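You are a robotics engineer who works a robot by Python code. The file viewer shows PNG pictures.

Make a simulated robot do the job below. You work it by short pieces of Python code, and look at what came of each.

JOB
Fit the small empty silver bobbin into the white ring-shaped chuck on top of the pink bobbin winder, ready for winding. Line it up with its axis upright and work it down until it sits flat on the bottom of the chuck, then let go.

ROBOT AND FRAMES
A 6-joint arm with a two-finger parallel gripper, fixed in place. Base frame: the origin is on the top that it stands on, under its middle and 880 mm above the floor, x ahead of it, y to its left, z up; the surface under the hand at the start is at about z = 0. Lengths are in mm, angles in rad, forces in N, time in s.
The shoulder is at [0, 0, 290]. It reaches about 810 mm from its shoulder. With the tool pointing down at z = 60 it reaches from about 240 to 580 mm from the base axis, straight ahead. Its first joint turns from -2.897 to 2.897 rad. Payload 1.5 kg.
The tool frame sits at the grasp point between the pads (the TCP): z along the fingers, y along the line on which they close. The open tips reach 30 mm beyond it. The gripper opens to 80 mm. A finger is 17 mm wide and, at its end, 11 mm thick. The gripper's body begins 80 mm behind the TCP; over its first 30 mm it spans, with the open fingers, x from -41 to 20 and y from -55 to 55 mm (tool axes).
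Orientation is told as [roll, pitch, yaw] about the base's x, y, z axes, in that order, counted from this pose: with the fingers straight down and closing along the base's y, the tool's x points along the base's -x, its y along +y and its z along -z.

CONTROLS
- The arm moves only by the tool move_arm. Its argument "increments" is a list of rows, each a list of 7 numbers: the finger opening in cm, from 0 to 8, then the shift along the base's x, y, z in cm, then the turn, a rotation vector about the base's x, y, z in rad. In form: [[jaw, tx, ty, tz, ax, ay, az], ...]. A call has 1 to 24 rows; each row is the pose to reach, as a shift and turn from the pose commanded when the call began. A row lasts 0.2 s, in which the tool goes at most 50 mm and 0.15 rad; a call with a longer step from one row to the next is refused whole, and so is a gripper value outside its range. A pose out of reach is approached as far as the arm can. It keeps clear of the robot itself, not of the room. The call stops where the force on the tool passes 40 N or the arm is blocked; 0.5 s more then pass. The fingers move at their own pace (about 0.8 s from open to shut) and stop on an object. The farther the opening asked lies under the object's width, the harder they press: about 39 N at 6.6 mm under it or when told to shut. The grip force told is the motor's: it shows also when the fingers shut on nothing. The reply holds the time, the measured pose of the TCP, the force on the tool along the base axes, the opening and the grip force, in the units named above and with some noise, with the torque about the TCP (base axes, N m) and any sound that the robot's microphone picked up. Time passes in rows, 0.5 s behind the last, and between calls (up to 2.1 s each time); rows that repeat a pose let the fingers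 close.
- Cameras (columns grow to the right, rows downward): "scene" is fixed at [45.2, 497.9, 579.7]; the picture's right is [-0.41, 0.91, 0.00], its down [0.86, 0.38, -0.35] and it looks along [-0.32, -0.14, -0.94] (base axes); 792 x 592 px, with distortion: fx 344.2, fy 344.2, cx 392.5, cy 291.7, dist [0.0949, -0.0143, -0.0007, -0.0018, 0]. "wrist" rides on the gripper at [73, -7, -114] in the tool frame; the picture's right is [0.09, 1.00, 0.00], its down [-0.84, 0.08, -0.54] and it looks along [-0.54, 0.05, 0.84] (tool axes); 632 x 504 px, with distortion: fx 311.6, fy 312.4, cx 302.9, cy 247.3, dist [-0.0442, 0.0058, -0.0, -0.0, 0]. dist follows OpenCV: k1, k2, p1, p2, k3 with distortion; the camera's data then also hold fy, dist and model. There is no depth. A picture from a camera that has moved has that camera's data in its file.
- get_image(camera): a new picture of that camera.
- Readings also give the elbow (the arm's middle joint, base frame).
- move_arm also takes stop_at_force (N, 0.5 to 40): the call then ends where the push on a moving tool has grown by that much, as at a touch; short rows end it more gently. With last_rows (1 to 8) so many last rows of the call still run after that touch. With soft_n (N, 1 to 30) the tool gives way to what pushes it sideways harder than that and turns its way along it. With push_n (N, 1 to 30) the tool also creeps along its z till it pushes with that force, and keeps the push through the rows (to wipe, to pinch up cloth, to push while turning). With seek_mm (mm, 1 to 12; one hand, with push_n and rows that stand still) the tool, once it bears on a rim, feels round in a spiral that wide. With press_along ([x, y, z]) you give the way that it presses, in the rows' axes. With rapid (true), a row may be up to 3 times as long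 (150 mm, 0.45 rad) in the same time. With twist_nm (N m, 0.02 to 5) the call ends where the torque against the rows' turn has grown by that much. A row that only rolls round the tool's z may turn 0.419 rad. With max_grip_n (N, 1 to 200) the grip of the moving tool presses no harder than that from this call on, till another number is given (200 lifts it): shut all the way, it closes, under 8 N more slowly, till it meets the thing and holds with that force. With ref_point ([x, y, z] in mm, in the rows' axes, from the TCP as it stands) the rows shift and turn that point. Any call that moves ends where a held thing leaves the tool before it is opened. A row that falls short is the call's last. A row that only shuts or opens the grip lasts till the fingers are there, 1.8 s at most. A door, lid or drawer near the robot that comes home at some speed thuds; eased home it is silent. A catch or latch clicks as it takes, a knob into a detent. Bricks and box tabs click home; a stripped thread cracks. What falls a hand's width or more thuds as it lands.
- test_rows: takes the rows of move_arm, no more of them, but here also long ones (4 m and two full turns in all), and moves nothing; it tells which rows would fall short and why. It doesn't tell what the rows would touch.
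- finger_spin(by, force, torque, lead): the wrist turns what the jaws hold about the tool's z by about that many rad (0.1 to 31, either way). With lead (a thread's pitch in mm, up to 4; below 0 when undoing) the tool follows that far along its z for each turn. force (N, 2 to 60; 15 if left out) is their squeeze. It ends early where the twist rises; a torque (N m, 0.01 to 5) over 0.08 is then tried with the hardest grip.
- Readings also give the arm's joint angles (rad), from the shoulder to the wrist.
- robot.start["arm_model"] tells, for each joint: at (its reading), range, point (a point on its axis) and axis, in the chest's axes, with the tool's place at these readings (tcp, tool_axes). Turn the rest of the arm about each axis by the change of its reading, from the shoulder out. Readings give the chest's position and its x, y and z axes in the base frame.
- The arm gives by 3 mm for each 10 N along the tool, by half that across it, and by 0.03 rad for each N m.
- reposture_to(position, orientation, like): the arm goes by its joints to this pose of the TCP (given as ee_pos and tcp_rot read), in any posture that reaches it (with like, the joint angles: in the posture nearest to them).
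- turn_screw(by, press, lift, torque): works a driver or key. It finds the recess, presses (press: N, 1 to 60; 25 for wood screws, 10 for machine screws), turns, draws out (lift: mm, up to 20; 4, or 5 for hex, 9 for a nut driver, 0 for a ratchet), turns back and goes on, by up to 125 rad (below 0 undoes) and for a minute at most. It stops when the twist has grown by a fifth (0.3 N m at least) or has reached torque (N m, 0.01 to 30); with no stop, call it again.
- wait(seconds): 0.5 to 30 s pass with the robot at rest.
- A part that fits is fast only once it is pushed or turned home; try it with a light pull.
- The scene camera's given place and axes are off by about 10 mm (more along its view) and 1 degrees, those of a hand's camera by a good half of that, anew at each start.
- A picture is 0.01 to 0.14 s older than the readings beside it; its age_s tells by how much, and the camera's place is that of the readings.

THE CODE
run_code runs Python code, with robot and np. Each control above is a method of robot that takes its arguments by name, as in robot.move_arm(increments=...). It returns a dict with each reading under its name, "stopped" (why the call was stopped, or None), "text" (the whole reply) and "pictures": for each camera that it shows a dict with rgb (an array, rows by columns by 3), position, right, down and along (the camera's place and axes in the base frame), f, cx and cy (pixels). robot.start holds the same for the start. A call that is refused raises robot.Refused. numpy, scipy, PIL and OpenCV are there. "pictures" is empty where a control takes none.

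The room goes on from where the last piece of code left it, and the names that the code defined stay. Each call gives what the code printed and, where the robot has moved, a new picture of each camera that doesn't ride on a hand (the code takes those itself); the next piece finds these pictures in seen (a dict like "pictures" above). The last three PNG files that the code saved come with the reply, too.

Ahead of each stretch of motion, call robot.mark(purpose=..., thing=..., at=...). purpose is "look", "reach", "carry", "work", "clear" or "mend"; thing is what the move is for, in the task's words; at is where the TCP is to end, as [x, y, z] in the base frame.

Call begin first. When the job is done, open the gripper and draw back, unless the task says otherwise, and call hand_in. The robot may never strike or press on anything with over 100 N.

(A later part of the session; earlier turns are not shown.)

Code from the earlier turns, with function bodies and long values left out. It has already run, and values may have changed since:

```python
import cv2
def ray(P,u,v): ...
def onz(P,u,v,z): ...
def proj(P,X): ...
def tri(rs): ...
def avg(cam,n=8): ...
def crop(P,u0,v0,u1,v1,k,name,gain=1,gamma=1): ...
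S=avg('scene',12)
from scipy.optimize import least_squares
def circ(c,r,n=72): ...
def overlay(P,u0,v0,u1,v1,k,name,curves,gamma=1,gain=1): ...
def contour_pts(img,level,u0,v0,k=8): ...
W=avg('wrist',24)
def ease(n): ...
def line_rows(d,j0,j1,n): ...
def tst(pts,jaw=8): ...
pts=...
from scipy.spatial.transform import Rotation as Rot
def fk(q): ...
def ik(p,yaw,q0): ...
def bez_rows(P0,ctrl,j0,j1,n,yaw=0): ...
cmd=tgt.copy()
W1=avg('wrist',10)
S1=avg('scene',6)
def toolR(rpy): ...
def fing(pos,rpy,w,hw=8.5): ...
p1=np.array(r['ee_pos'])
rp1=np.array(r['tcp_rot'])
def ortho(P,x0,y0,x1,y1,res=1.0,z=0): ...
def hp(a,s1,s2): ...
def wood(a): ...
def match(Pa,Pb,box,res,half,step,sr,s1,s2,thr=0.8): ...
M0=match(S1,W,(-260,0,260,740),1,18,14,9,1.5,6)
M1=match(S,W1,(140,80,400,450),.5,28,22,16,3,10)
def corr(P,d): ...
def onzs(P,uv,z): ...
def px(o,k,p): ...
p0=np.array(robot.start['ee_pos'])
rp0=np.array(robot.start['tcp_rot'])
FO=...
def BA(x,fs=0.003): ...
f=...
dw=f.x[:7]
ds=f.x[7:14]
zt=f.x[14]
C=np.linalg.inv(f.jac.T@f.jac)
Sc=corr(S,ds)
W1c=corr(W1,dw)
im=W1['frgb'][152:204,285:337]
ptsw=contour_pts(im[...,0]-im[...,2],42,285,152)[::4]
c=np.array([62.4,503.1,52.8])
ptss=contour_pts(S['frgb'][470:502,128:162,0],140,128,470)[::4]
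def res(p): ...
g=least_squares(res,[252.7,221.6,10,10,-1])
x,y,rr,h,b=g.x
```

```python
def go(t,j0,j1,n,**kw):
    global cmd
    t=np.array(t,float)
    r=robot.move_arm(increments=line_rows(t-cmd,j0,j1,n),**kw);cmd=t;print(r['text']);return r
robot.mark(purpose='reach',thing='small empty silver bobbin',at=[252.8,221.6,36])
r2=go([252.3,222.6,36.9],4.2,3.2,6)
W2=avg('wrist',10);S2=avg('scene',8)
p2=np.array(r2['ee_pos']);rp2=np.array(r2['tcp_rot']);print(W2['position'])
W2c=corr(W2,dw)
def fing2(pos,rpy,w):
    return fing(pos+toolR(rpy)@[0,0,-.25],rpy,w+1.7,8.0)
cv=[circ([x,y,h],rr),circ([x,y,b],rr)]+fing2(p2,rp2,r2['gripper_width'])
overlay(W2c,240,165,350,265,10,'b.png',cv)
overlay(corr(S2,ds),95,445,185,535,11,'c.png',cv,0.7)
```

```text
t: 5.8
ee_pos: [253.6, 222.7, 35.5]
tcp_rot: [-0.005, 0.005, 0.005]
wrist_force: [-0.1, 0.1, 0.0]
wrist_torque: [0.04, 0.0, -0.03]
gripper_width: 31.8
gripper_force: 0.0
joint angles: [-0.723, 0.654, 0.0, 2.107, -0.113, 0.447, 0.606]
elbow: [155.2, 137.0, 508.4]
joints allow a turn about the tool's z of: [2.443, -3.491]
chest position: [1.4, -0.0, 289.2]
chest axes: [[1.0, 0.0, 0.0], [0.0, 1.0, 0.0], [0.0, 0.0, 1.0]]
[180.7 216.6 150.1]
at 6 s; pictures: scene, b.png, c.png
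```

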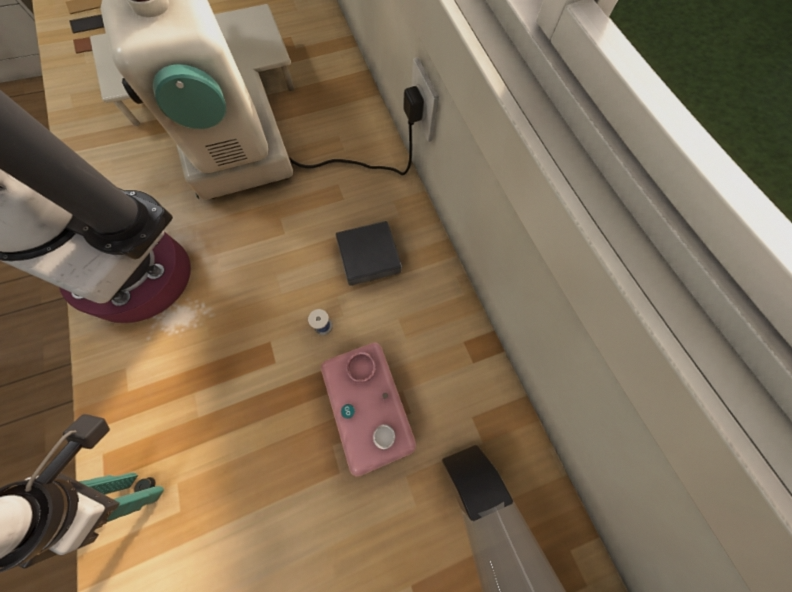

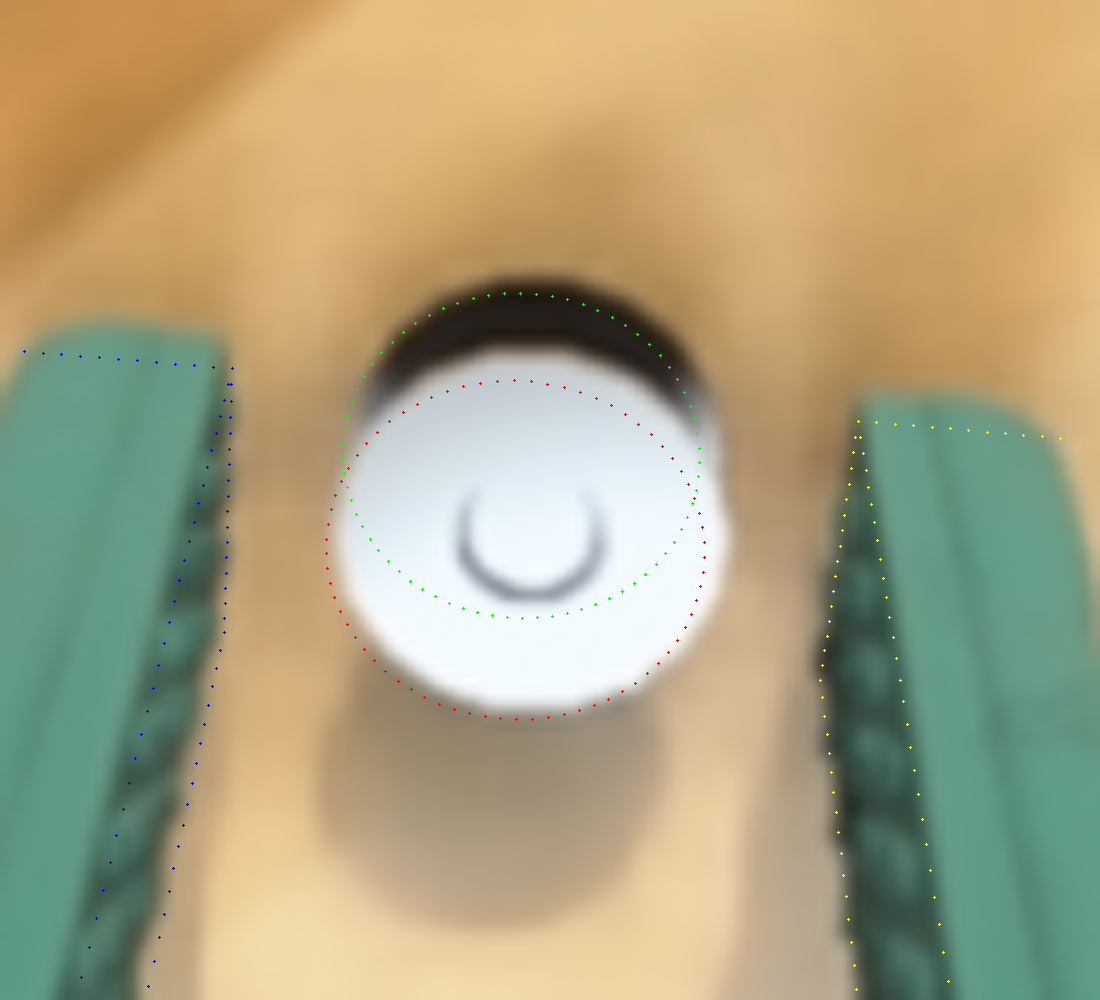

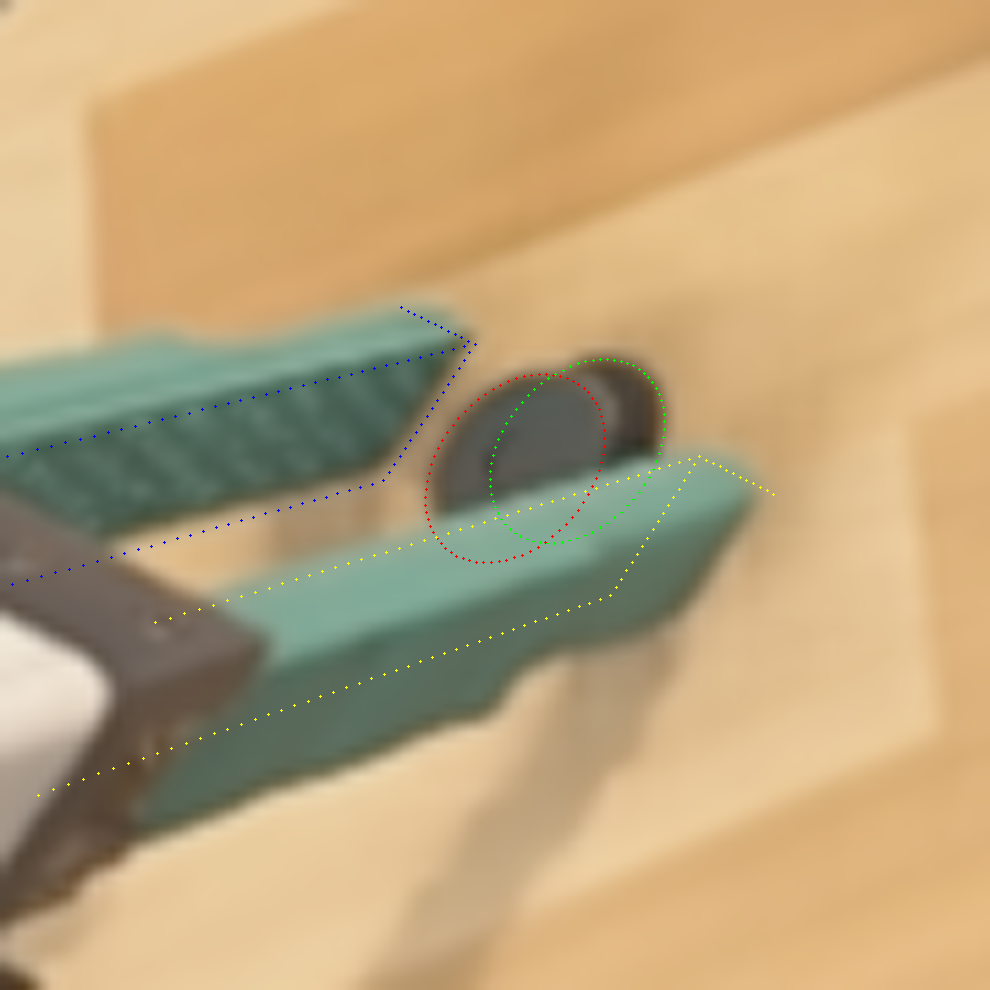

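```python
S2c=corr(S2,ds)
def T(a,b_): return tri([ray(W2c,*px((240,165),10,a)),ray(S2c,*px((95,445),11,b_))])
print('nearL',T((226,335),(473,338)));print('nearR',T((860,398),(695,447)));print('farL',T((222,610),(382,467)))
print('top',tri([ray(W2c,*px((240,165),10,(533,540))),ray(S2c,141.8,486.6)]))
print('bot',tri([ray(W2c,*px((240,165),10,(540,441))),ray(S2c,147.1,485.2)]))
M2=match(W1,W2,(140,80,400,450),.5,28,22,16,3,10)
print(len(M2))
g=least_squares(lambda d:(onzs(W1c,M2[:,:2],zt)-onzs(corr(W2c,d),M2[:,2:4],zt))[:,:2].ravel(),np.zeros(6),loss='soft_l1',f_scale=.3,x_scale=[1,1,1,.003,.003,.003]);print(g.x,np.std(g.fun))
W2c=corr(W2c,g.x)
print('nearL',T((226,335),(473,338)));print('nearR',T((860,398),(695,447)));print('farL',T((222,610),(382,467)))
print('top',tri([ray(W2c,*px((240,165),10,(533,540))),ray(S2c,141.8,486.6)]))
print('bot',tri([ray(W2c,*px((240,165),10,(540,441))),ray(S2c,147.1,485.2)]))
```

```text
nearL (array([244.5208821 , 205.22551906,   5.55247643]), [0.66, 0.66])
nearR (array([243.77714787, 238.96113088,   7.31690085]), [0.4, 0.4])
farL (array([259.50105532, 205.74402894,   7.5146341 ]), [0.28, 0.28])
top (array([251.7460088 , 222.36691482,  11.08281096]), [0.25, 0.25])
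bot (array([251.58394491, 222.39994979,  -0.18799941]), [0.55, 0.55])
78
[-0.84465166  1.04120618  0.5765815   0.00259402 -0.00051893 -0.00137114] 0.6213905999877933
nearL (array([245.49599751, 204.32381015,   4.1520225 ]), [0.19, 0.19])
nearR (array([244.66711643, 238.26095842,   6.07824905]), [0.04, 0.04])
farL (array([260.34483571, 204.97807389,   6.5525922 ]), [0.2, 0.2])
top (array([252.62694465, 221.62408911,   9.98686452]), [0.21, 0.21])
bot (array([252.50422665, 221.61886852,  -1.45769243]), [0.1, 0.1])
at 6 s; pictures: none, as the robot has not moved
```

```python
robot.mark(purpose='reach',thing='small empty silver bobbin',at=[252.8,221.6,36.2])
r3=robot.move_arm(increments=[[0,0,0,0.06,0,0,0]]*4,max_grip_n=20);cmd=cmd+[0,0,.6];print(r3['text'])
W3=avg('wrist',8);S3=avg('scene',8);print(W3['position'])
crop(W3,240,165,350,265,10,'b.png');crop(S3,95,445,185,535,11,'c.png',gamma=.7)
```

```text
t: 7.3
ee_pos: [253.6, 222.6, 36.1]
tcp_rot: [0.001, -0.002, 0.0]
wrist_force: [0.3, -0.7, 0.5]
mean force: [0.26, 0.14, 0.03]
wrist_torque: [0.02, 0.01, 0.03]
gripper_width: 18.8
gripper_force: 18.5
joint angles: [-0.723, 0.649, 0.0, 2.112, -0.115, 0.436, 0.618]
elbow: [152.0, 134.5, 513.2]
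joints allow a turn about the tool's z of: [2.443, -3.491]
chest position: [1.4, -0.0, 289.2]
chest axes: [[1.0, 0.0, 0.0], [0.0, 1.0, 0.0], [0.0, 0.0, 1.0]]
[179.4 215.5 149.3]
at 7 s; pictures: scene, b.png, c.png
```

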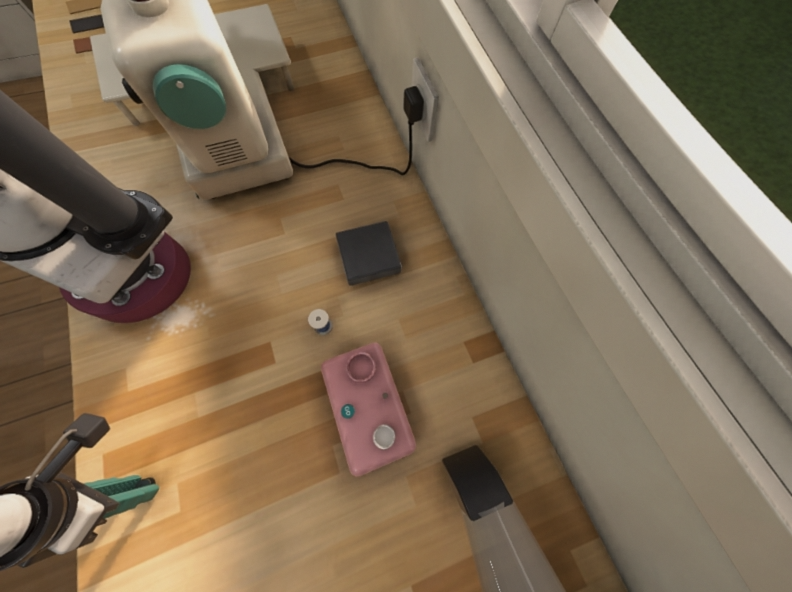

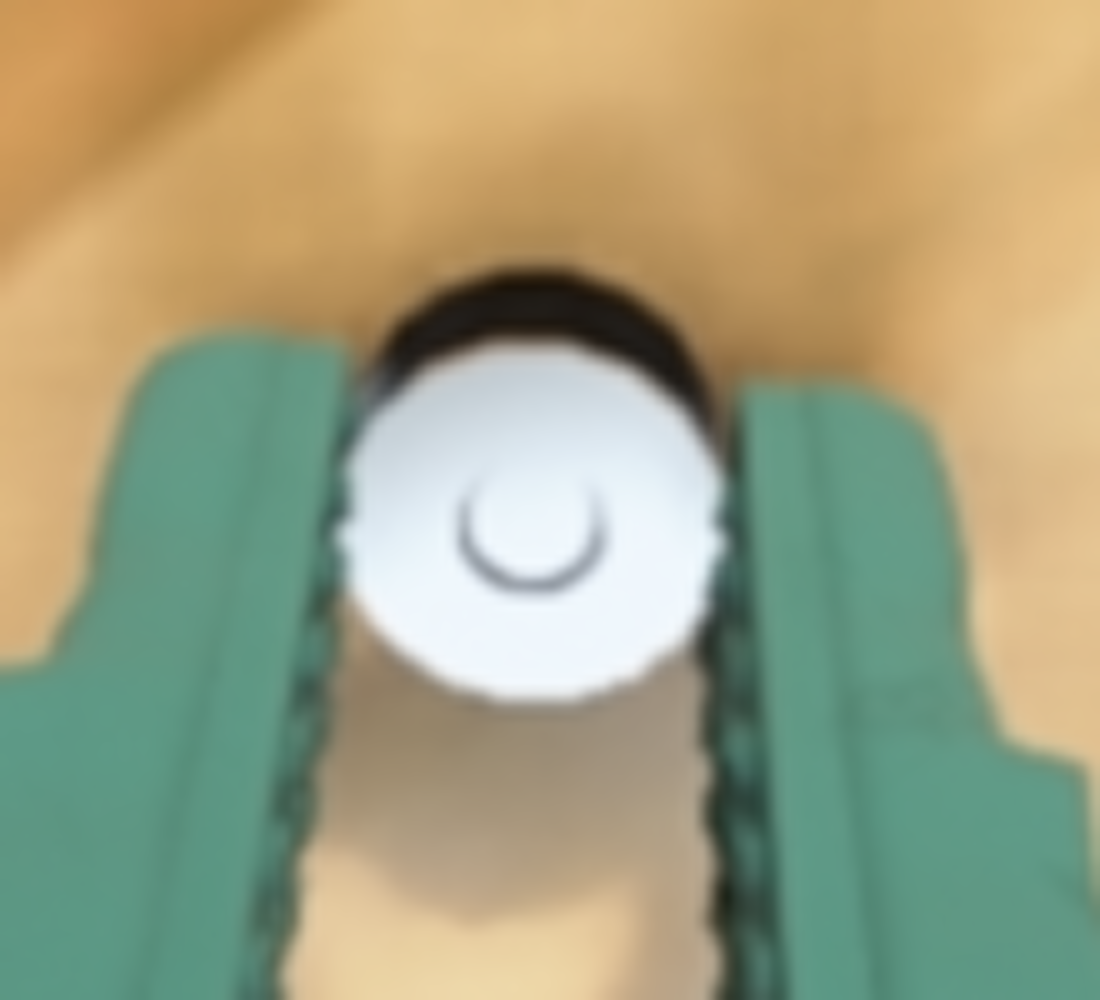

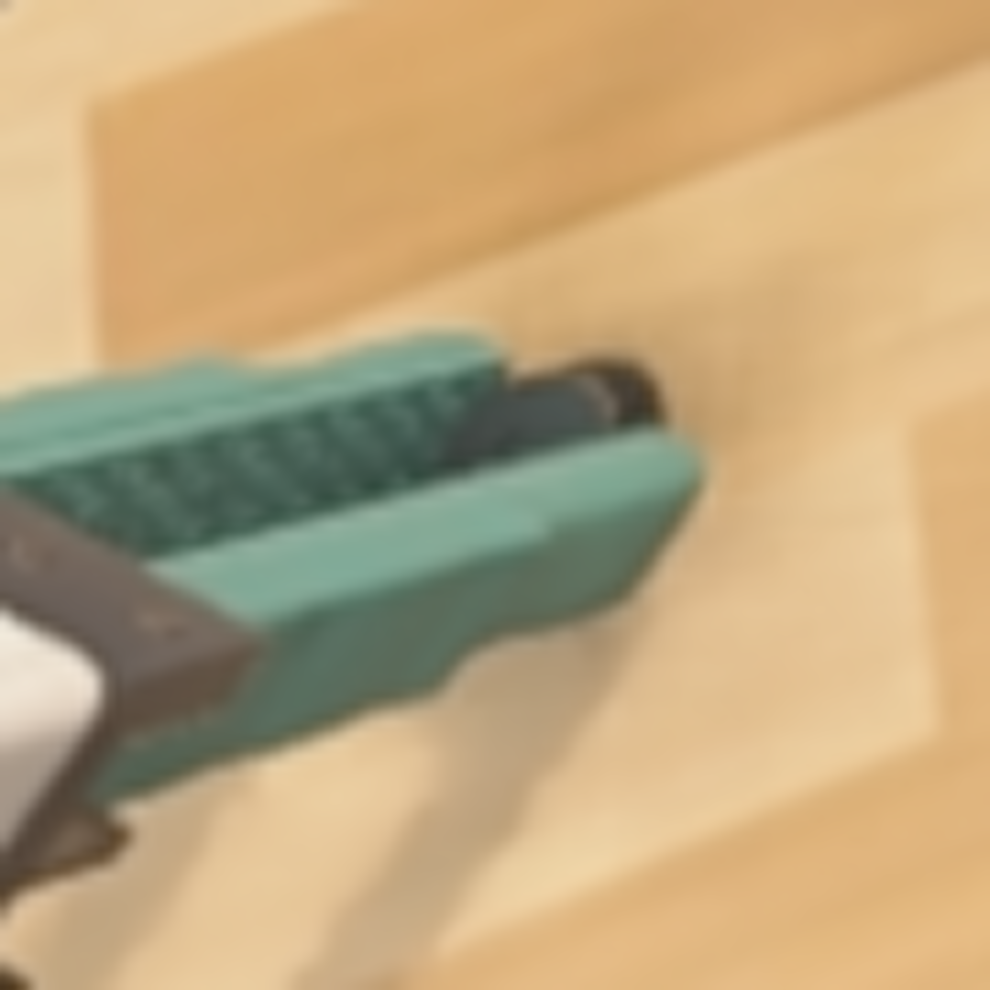

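```python
t=np.array([62.2,503.5,130.])
rows=bez_rows(cmd,[cmd+[0,0,100],t+[15,-22,35],t],0,0,18)
print(np.linalg.norm(np.diff(np.array(rows)[:,1:4],axis=0),axis=1).max())
tx=robot.test_rows(increments=rows)['text'];print(tx)
if 'every row' in tx:
    robot.mark(purpose='carry',thing='silver bobbin to the white ring-shaped chuck',at=[62.4,503.1,83.5])
    r4=robot.move_arm(increments=rows);cmd=t;print(r4['text'])
    W4=avg('wrist',10);S4=avg('scene',8);print(W4['position'])
    crop(W4,0,0,632,504,2,'w.png')
    c=np.array([62.4,503.1,52.8])
    overlay(corr(W4,dw),240,140,350,250,10,'b.png',[circ(c,16),circ(c,13.5),circ(c-[0,0,6.5],13.5),circ(c-[0,0,8],16)])
```

```text
4.095251816333511
every row is in reach
t: 11.1
ee_pos: [62.0, 502.9, 130.5]
tcp_rot: [-0.001, 0.002, 0.0]
wrist_force: [-0.3, 0.1, 0.3]
wrist_torque: [-0.02, 0.02, 0.0]
gripper_width: 18.8
gripper_force: 18.3
joint angles: [-1.445, 0.859, 0.0, 1.215, -0.347, 1.258, 1.094]
elbow: [32.4, 244.3, 460.8]
joints allow a turn about the tool's z of: [1.92, -4.014]
chest position: [1.4, -0.0, 289.2]
chest axes: [[1.0, 0.0, 0.0], [0.0, 1.0, 0.0], [0.0, 0.0, 1.0]]
[ -8.1 495.9 243.3]
at 11 s; pictures: scene, w.png, b.png
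```

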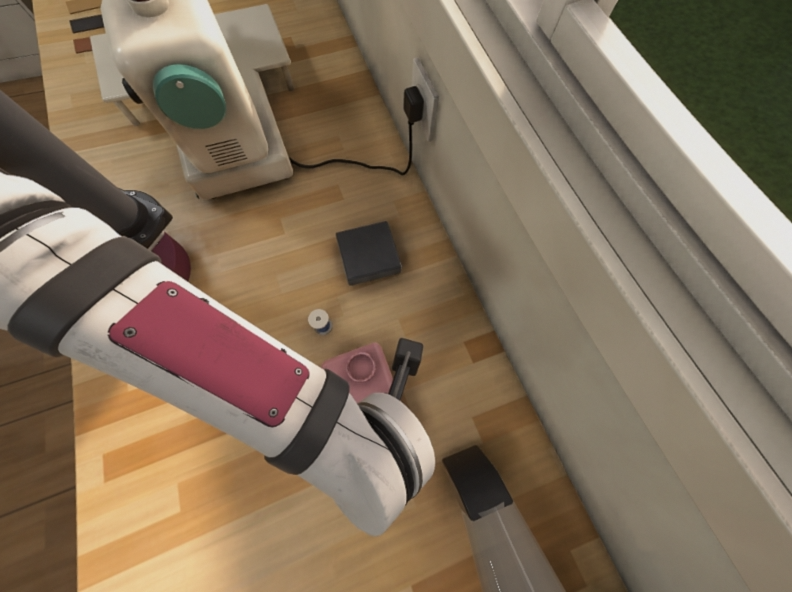

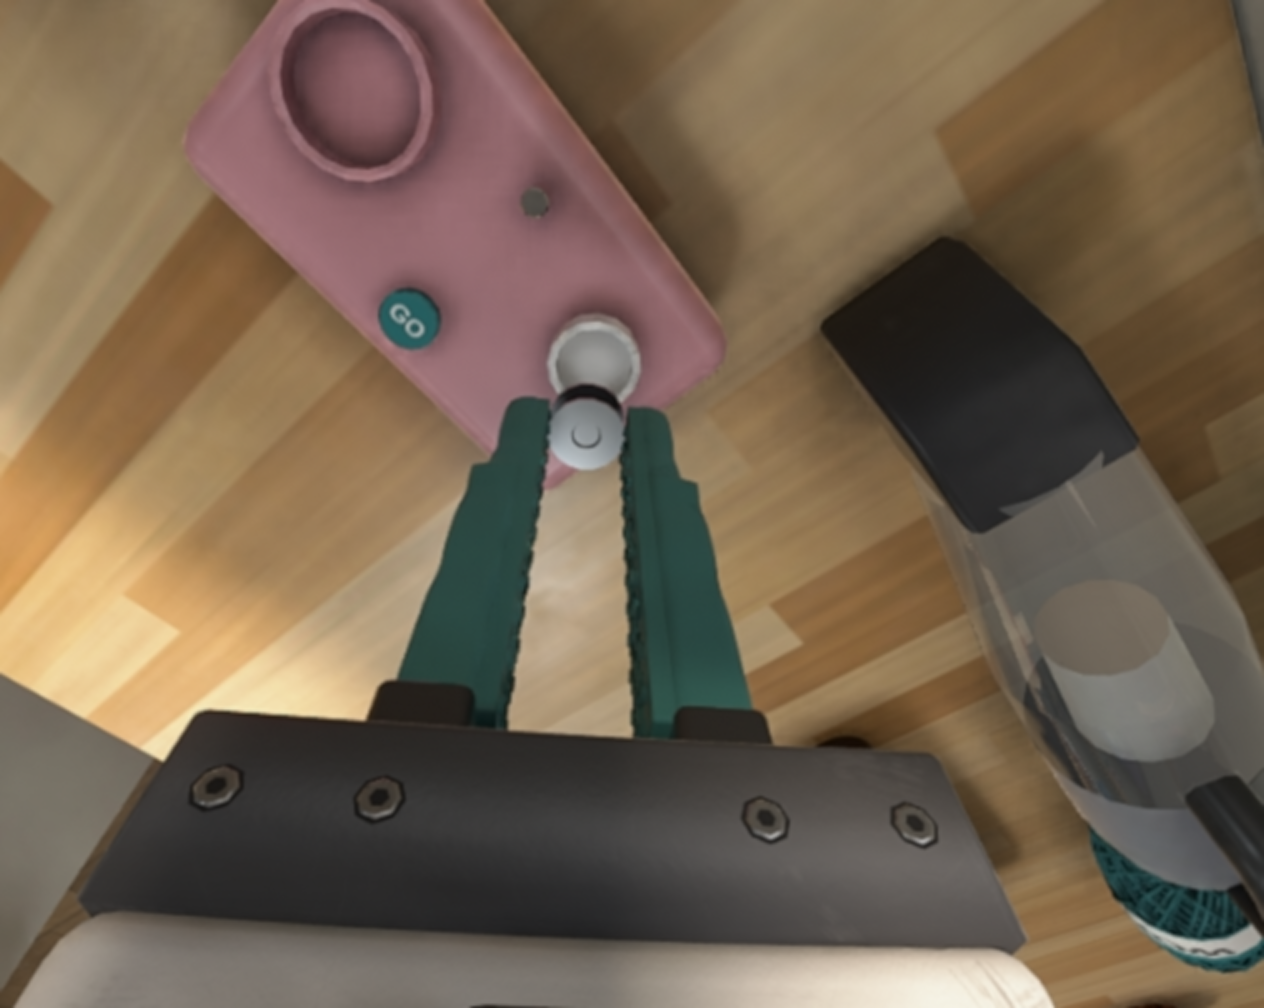

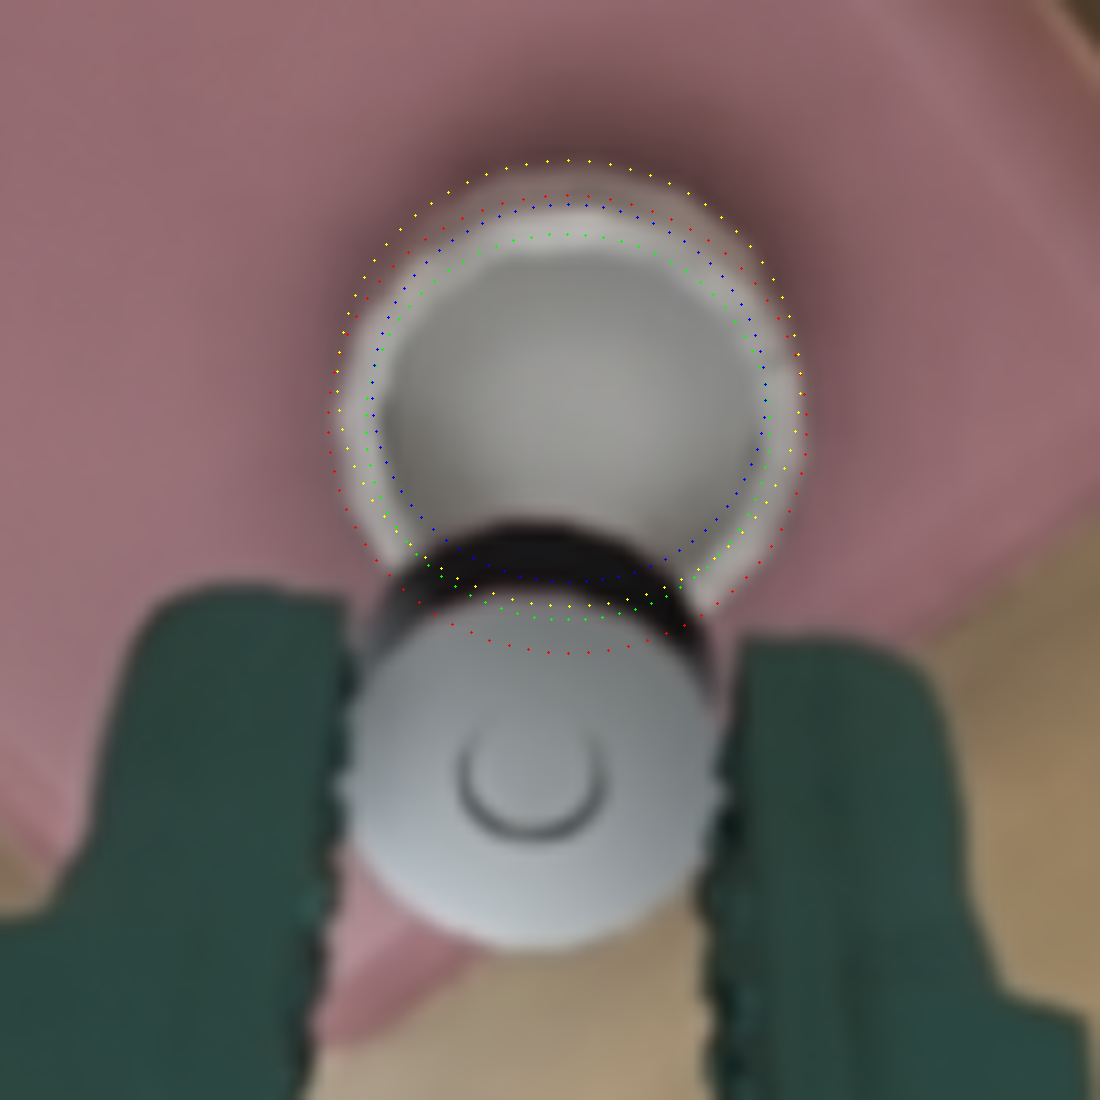

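```python
def refine(Wk,box):
    Wc=corr(Wk,dw)
    M=match(corr(S1,ds),Wc,box,.8,20,14,6,2,7)
    g=least_squares(lambda d:np.r_[(onzs(Sc,M[:,:2],zt)-onzs(corr(Wc,d),M[:,2:4],zt))[:,:2].ravel()/.4,d/[1.2,1.2,1.2,.004,.004,.004]],np.zeros(6),loss='soft_l1',x_scale=[1,1,1,.003,.003,.003])
    print(len(M),g.x.round(4),np.median(abs(g.fun)))
    return corr(Wc,g.x)
W4c=refine(W4,(-150,200,260,740))
print(W2c['position'],W2c['along'],W4c['position'],W4c['along'])
ring,e=tri([ray(Sc,383.7,436.5),ray(W4c,*px((240,140),10,(572,433))),ray(corr(W,dw),310.8,278.9)]);print(ring,e)
D=np.linalg.norm(np.array([252.6,221.6,10.0])-W2c['position'])+.55
o,d=ray(W4c,*px((240,140),10,(533,781)));bt=o+d*D;print('bobbin top',bt)
rc=onz(W4c,*px((240,140),10,(572,433)),ring[2]);print(rc,rc-bt)
overlay(W4c,240,140,350,250,10,'b.png',[circ(rc,15.6),circ(rc,12.8),circ(rc-[0,0,6.5],12.8),circ(rc-[0,0,8],15.6),circ(bt,10.2),circ(bt-[0,0,11.4],10.2)])
```

```text
50 [ 0.3102  0.1274 -1.8875 -0.0008 -0.0002 -0.002 ] 0.3939635856032453
[178.10761737 219.13235776 158.8122599 ] [ 0.52546228  0.05459364 -0.84906356] [-12.88221054 499.35297253 253.62352699] [ 0.53017533  0.05596098 -0.8460393 ]
[ 62.38310126 503.28359018  52.54990856] [0.24, 0.27, 0.51]
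bobbin top [ 62.43506678 502.07083771 104.6148228 ]
[ 62.38322806 503.55382886  52.54990856] [ -0.05183872   1.48299115 -52.06491424]
at 11 s; pictures: b.png
```

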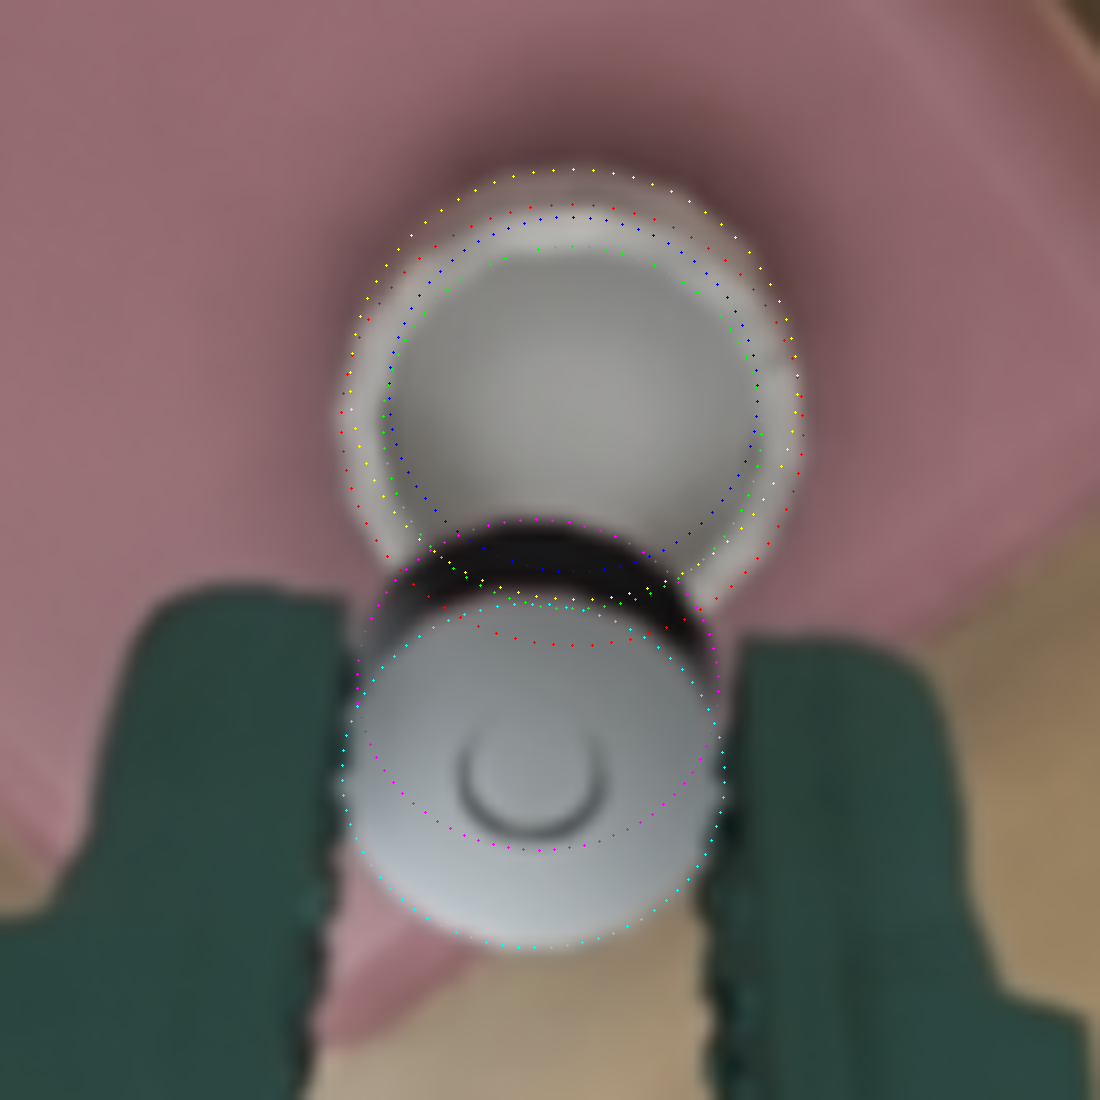

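```python
robot.mark(purpose='carry',thing='silver bobbin into the white ring-shaped chuck',at=[62.4,504.2,83.5])
dd=np.array([0.1,1.3,-37.5])
r5=go(cmd+dd,0,0,5)
W5=avg('wrist',10)
W5c=refine(W5,(-150,200,260,740));print(W5c['position'],W5c['along'])
o,d=ray(W5c,*px((240,140),10,(533,781)));bt=o+d*D;print('bobbin top',bt)
overlay(W5c,245,160,345,260,10,'b.png',[circ(rc,15.6),circ(rc,12.8),circ(rc-[0,0,6.5],12.8),circ(rc-[0,0,8],15.6),circ(bt,10.2),circ(bt-[0,0,11.4],10.2)])
```

```text
t: 12.4
ee_pos: [62.8, 502.9, 92.2]
tcp_rot: [-0.001, 0.002, 0.0]
wrist_force: [-0.2, 0.5, 0.5]
wrist_torque: [-0.04, -0.06, 0.05]
gripper_width: 18.8
gripper_force: 18.2
joint angles: [-1.445, 0.925, 0.0, 1.229, -0.314, 1.159, 1.127]
elbow: [34.3, 254.9, 447.5]
joints allow a turn about the tool's z of: [1.745, -4.014]
chest position: [1.4, -0.0, 289.2]
chest axes: [[1.0, 0.0, 0.0], [0.0, 1.0, 0.0], [0.0, 0.0, 1.0]]
34 [ 0.2085  0.4866 -1.2135 -0.0025 -0.0004 -0.0022] 0.4643371042032385
[-13.33039564 501.50812499 215.83947149] [ 0.5328394   0.05675166 -0.84431121]
bobbin top [ 62.46108332 504.35289865  67.07377666]
at 12 s; pictures: scene, b.png
```

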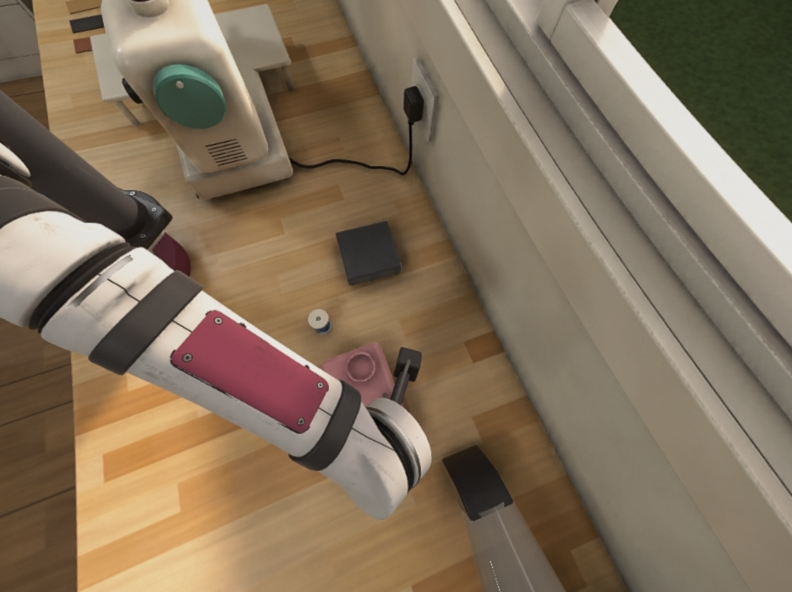

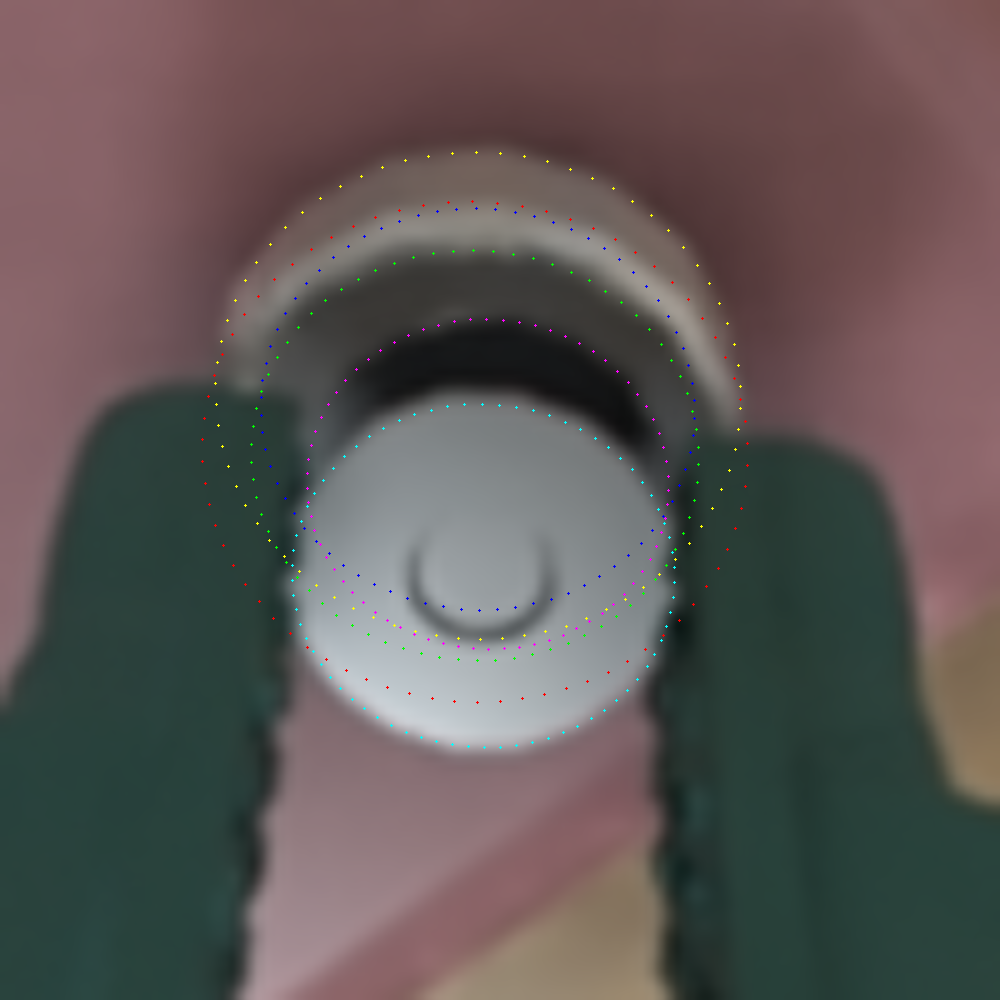

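```python
robot.mark(purpose='carry',thing='silver bobbin down onto the bottom of the chuck',at=[62.4,503.3,83])
zs=[2,4,5.7,7,8,8.8,9.6,10.4,11.2,12,12.8,13.6]
rows=[[0,-0.02,-0.06,-z/10,0,0,0] for z in zs]
r6=robot.move_arm(increments=rows,stop_at_force=2.5);print(r6['text'])
W6=avg('wrist',10)
W6c=refine(W6,(-150,200,260,740));print(W6c['position'],W6c['along'])
o,d=ray(W6c,*px((240,140),10,(533,781)));bt=o+d*D;print('bobbin top',bt)
overlay(W6c,245,160,345,260,10,'b.png',[circ(rc,15.6),circ(rc,12.8),circ(rc-[0,0,6.5],12.8),circ(rc-[0,0,8],15.6),circ(bt,10.2),circ(bt-[0,0,11.4],10.2)],gamma=.7)
crop(W6,245,160,345,260,10,'c.png',gamma=.6)
```

```text
t: 13.8
ee_pos: [64.9, 504.8, 87.4]
tcp_rot: [-0.001, 0.002, 0.0]
wrist_force: [0.1, 0.6, -0.3]
wrist_torque: [0.01, 0.0, 0.01]
gripper_width: 18.8
gripper_force: 18.1
joint angles: [-1.445, 0.935, 0.0, 1.23, -0.309, 1.145, 1.131]
elbow: [35.2, 257.2, 442.8]
joints allow a turn about the tool's z of: [1.745, -4.014]
chest position: [1.4, -0.0, 289.2]
chest axes: [[1.0, 0.0, 0.0], [0.0, 1.0, 0.0], [0.0, 0.0, 1.0]]
stopped in row 5: the force on the tool changed by as much as was asked; the commanded pose now lies on the row's line, as far along as the tool got
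37 [ 0.4302  1.2613 -0.6759 -0.0009  0.0001 -0.0012] 0.41097572916114267
[-12.70219722 501.23090681 210.49918837] [ 0.5304423   0.05615779 -0.8458589 ]
bobbin top [ 62.6637805  503.97918926  61.51566806]
at 14 s; pictures: scene, b.png, c.png
```

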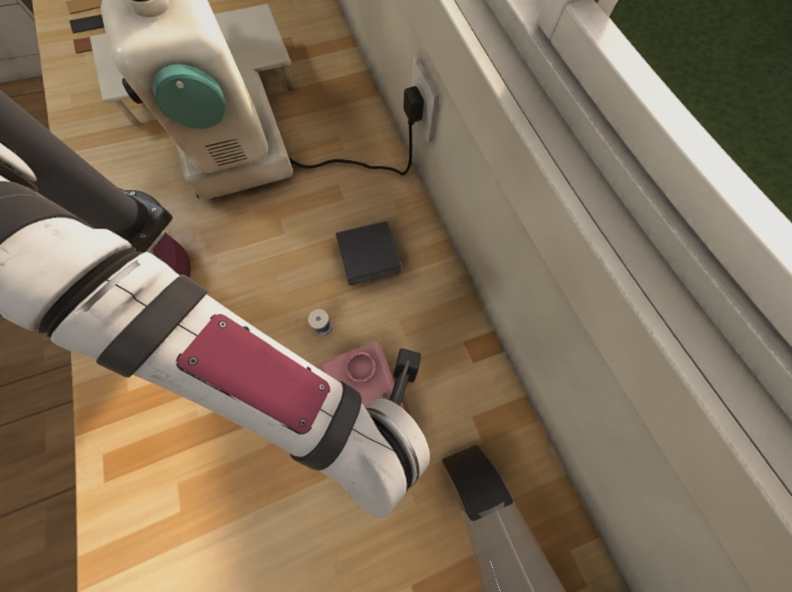

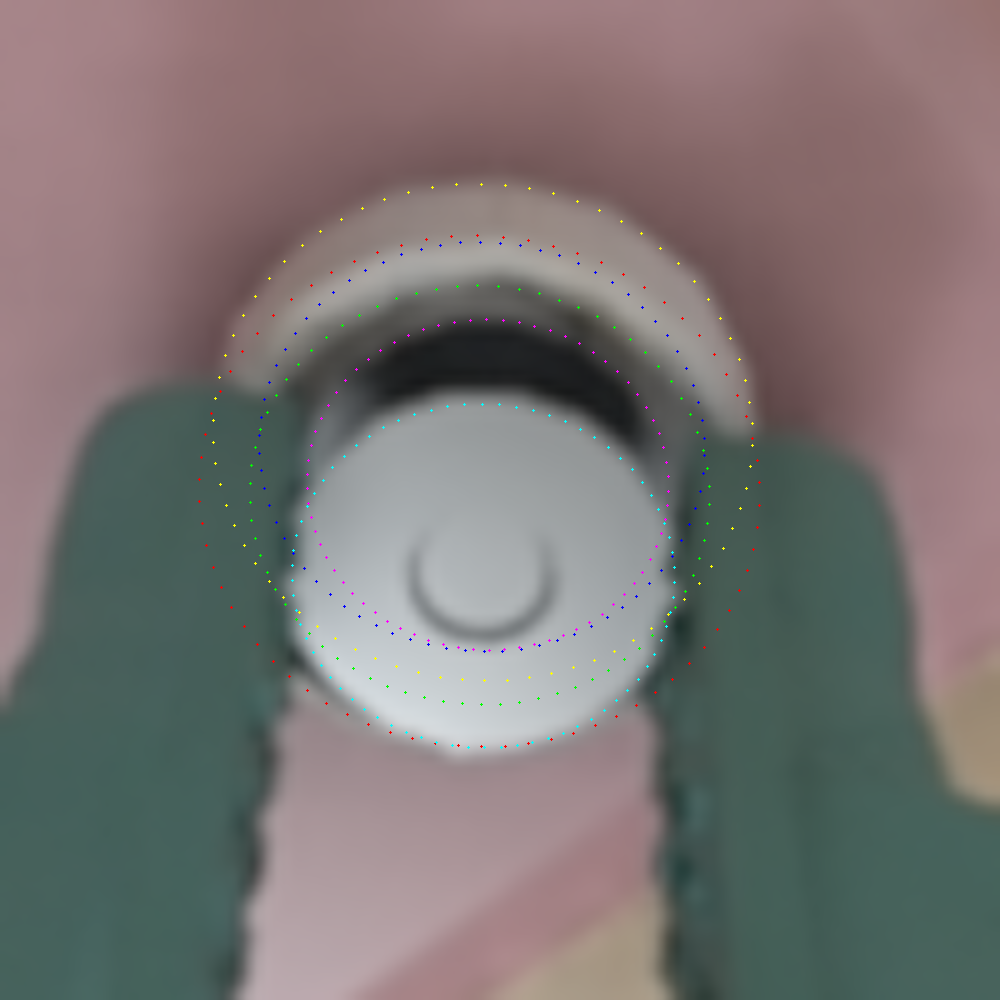

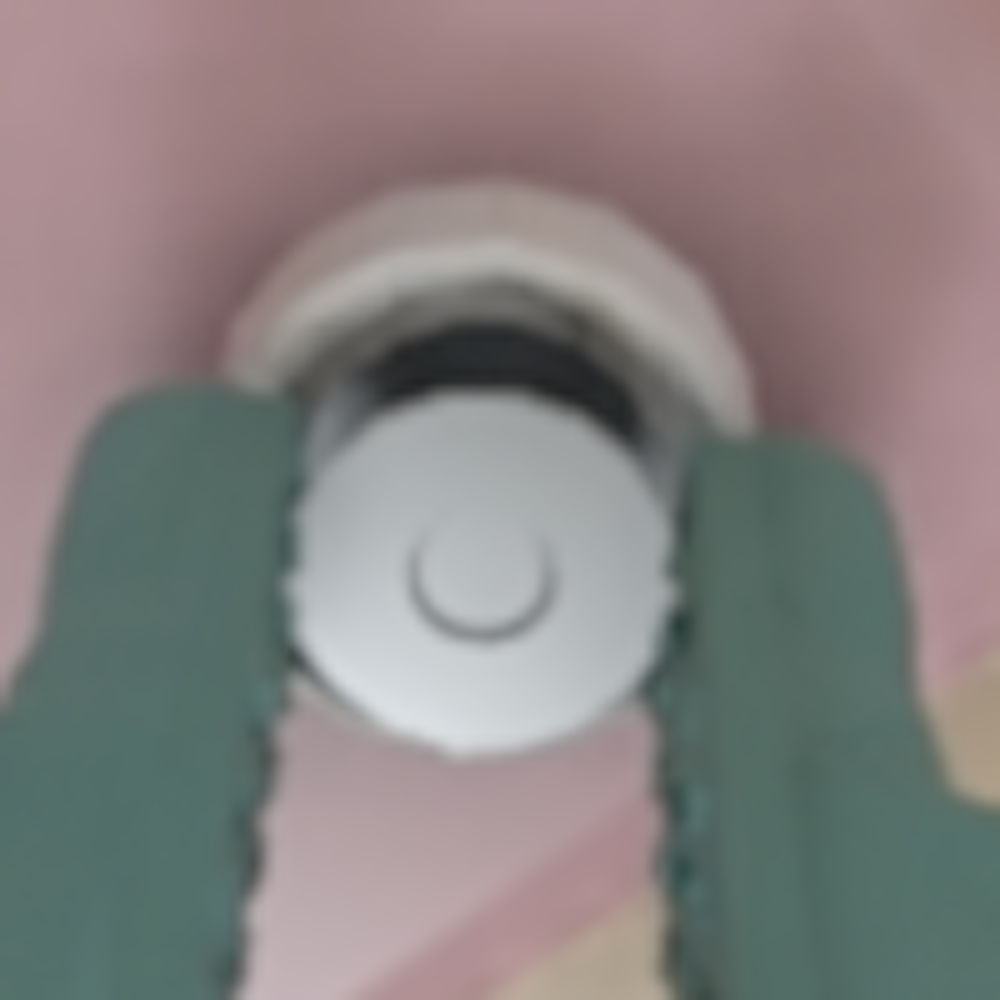

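```python
robot.mark(purpose='work',thing='silver bobbin down onto the bottom of the chuck',at=[62.4,503.5,83])
zs=np.arange(1,10)*0.75
rows=[[0,0,-0.02,-z/10,0,0,0] for z in zs]
r7=robot.move_arm(increments=rows,stop_at_force=5);print(r7['text'])
W7=avg('wrist',10)
W7c=refine(W7,(-150,200,260,740));print(W7c['position'],W7c['along'])
o,d=ray(W7c,*px((240,140),10,(533,781)));bt=o+d*D;print('bobbin top',bt)
overlay(W7c,245,160,345,260,10,'b.png',[circ(rc,15.6),circ(rc,12.8),circ(rc-[0,0,6.5],12.8),circ(rc-[0,0,8],15.6),circ(bt,10.2),circ(bt-[0,0,11.4],10.2)],gamma=.7)
crop(W7,245,160,345,260,10,'c.png',gamma=.6)
```

```text
t: 15.1
ee_pos: [64.0, 503.3, 86.8]
tcp_rot: [-0.001, 0.002, 0.0]
wrist_force: [-0.6, 0.0, 1.4]
wrist_torque: [0.01, -0.02, -0.02]
gripper_width: 18.8
gripper_force: 18.4
joint angles: [-1.443, 0.932, 0.0, 1.236, -0.309, 1.141, 1.131]
elbow: [34.7, 257.3, 443.9]
joints allow a turn about the tool's z of: [1.745, -4.014]
chest position: [1.4, -0.0, 289.2]
chest axes: [[1.0, 0.0, 0.0], [0.0, 1.0, 0.0], [0.0, 0.0, 1.0]]
stopped in row 4: the force on the tool changed by as much as was asked; the commanded pose now lies on the row's line, as far along as the tool got
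35 [-0.5     1.6551 -0.1136  0.0013  0.0024 -0.0021] 0.40277964044562964
[-12.30375247 499.87279175 210.42057874] [ 0.53064921  0.05732802 -0.84565059]
bobbin top [ 63.10244966 502.81764816  61.4611699 ]
at 15 s; pictures: scene, b.png, c.png
```

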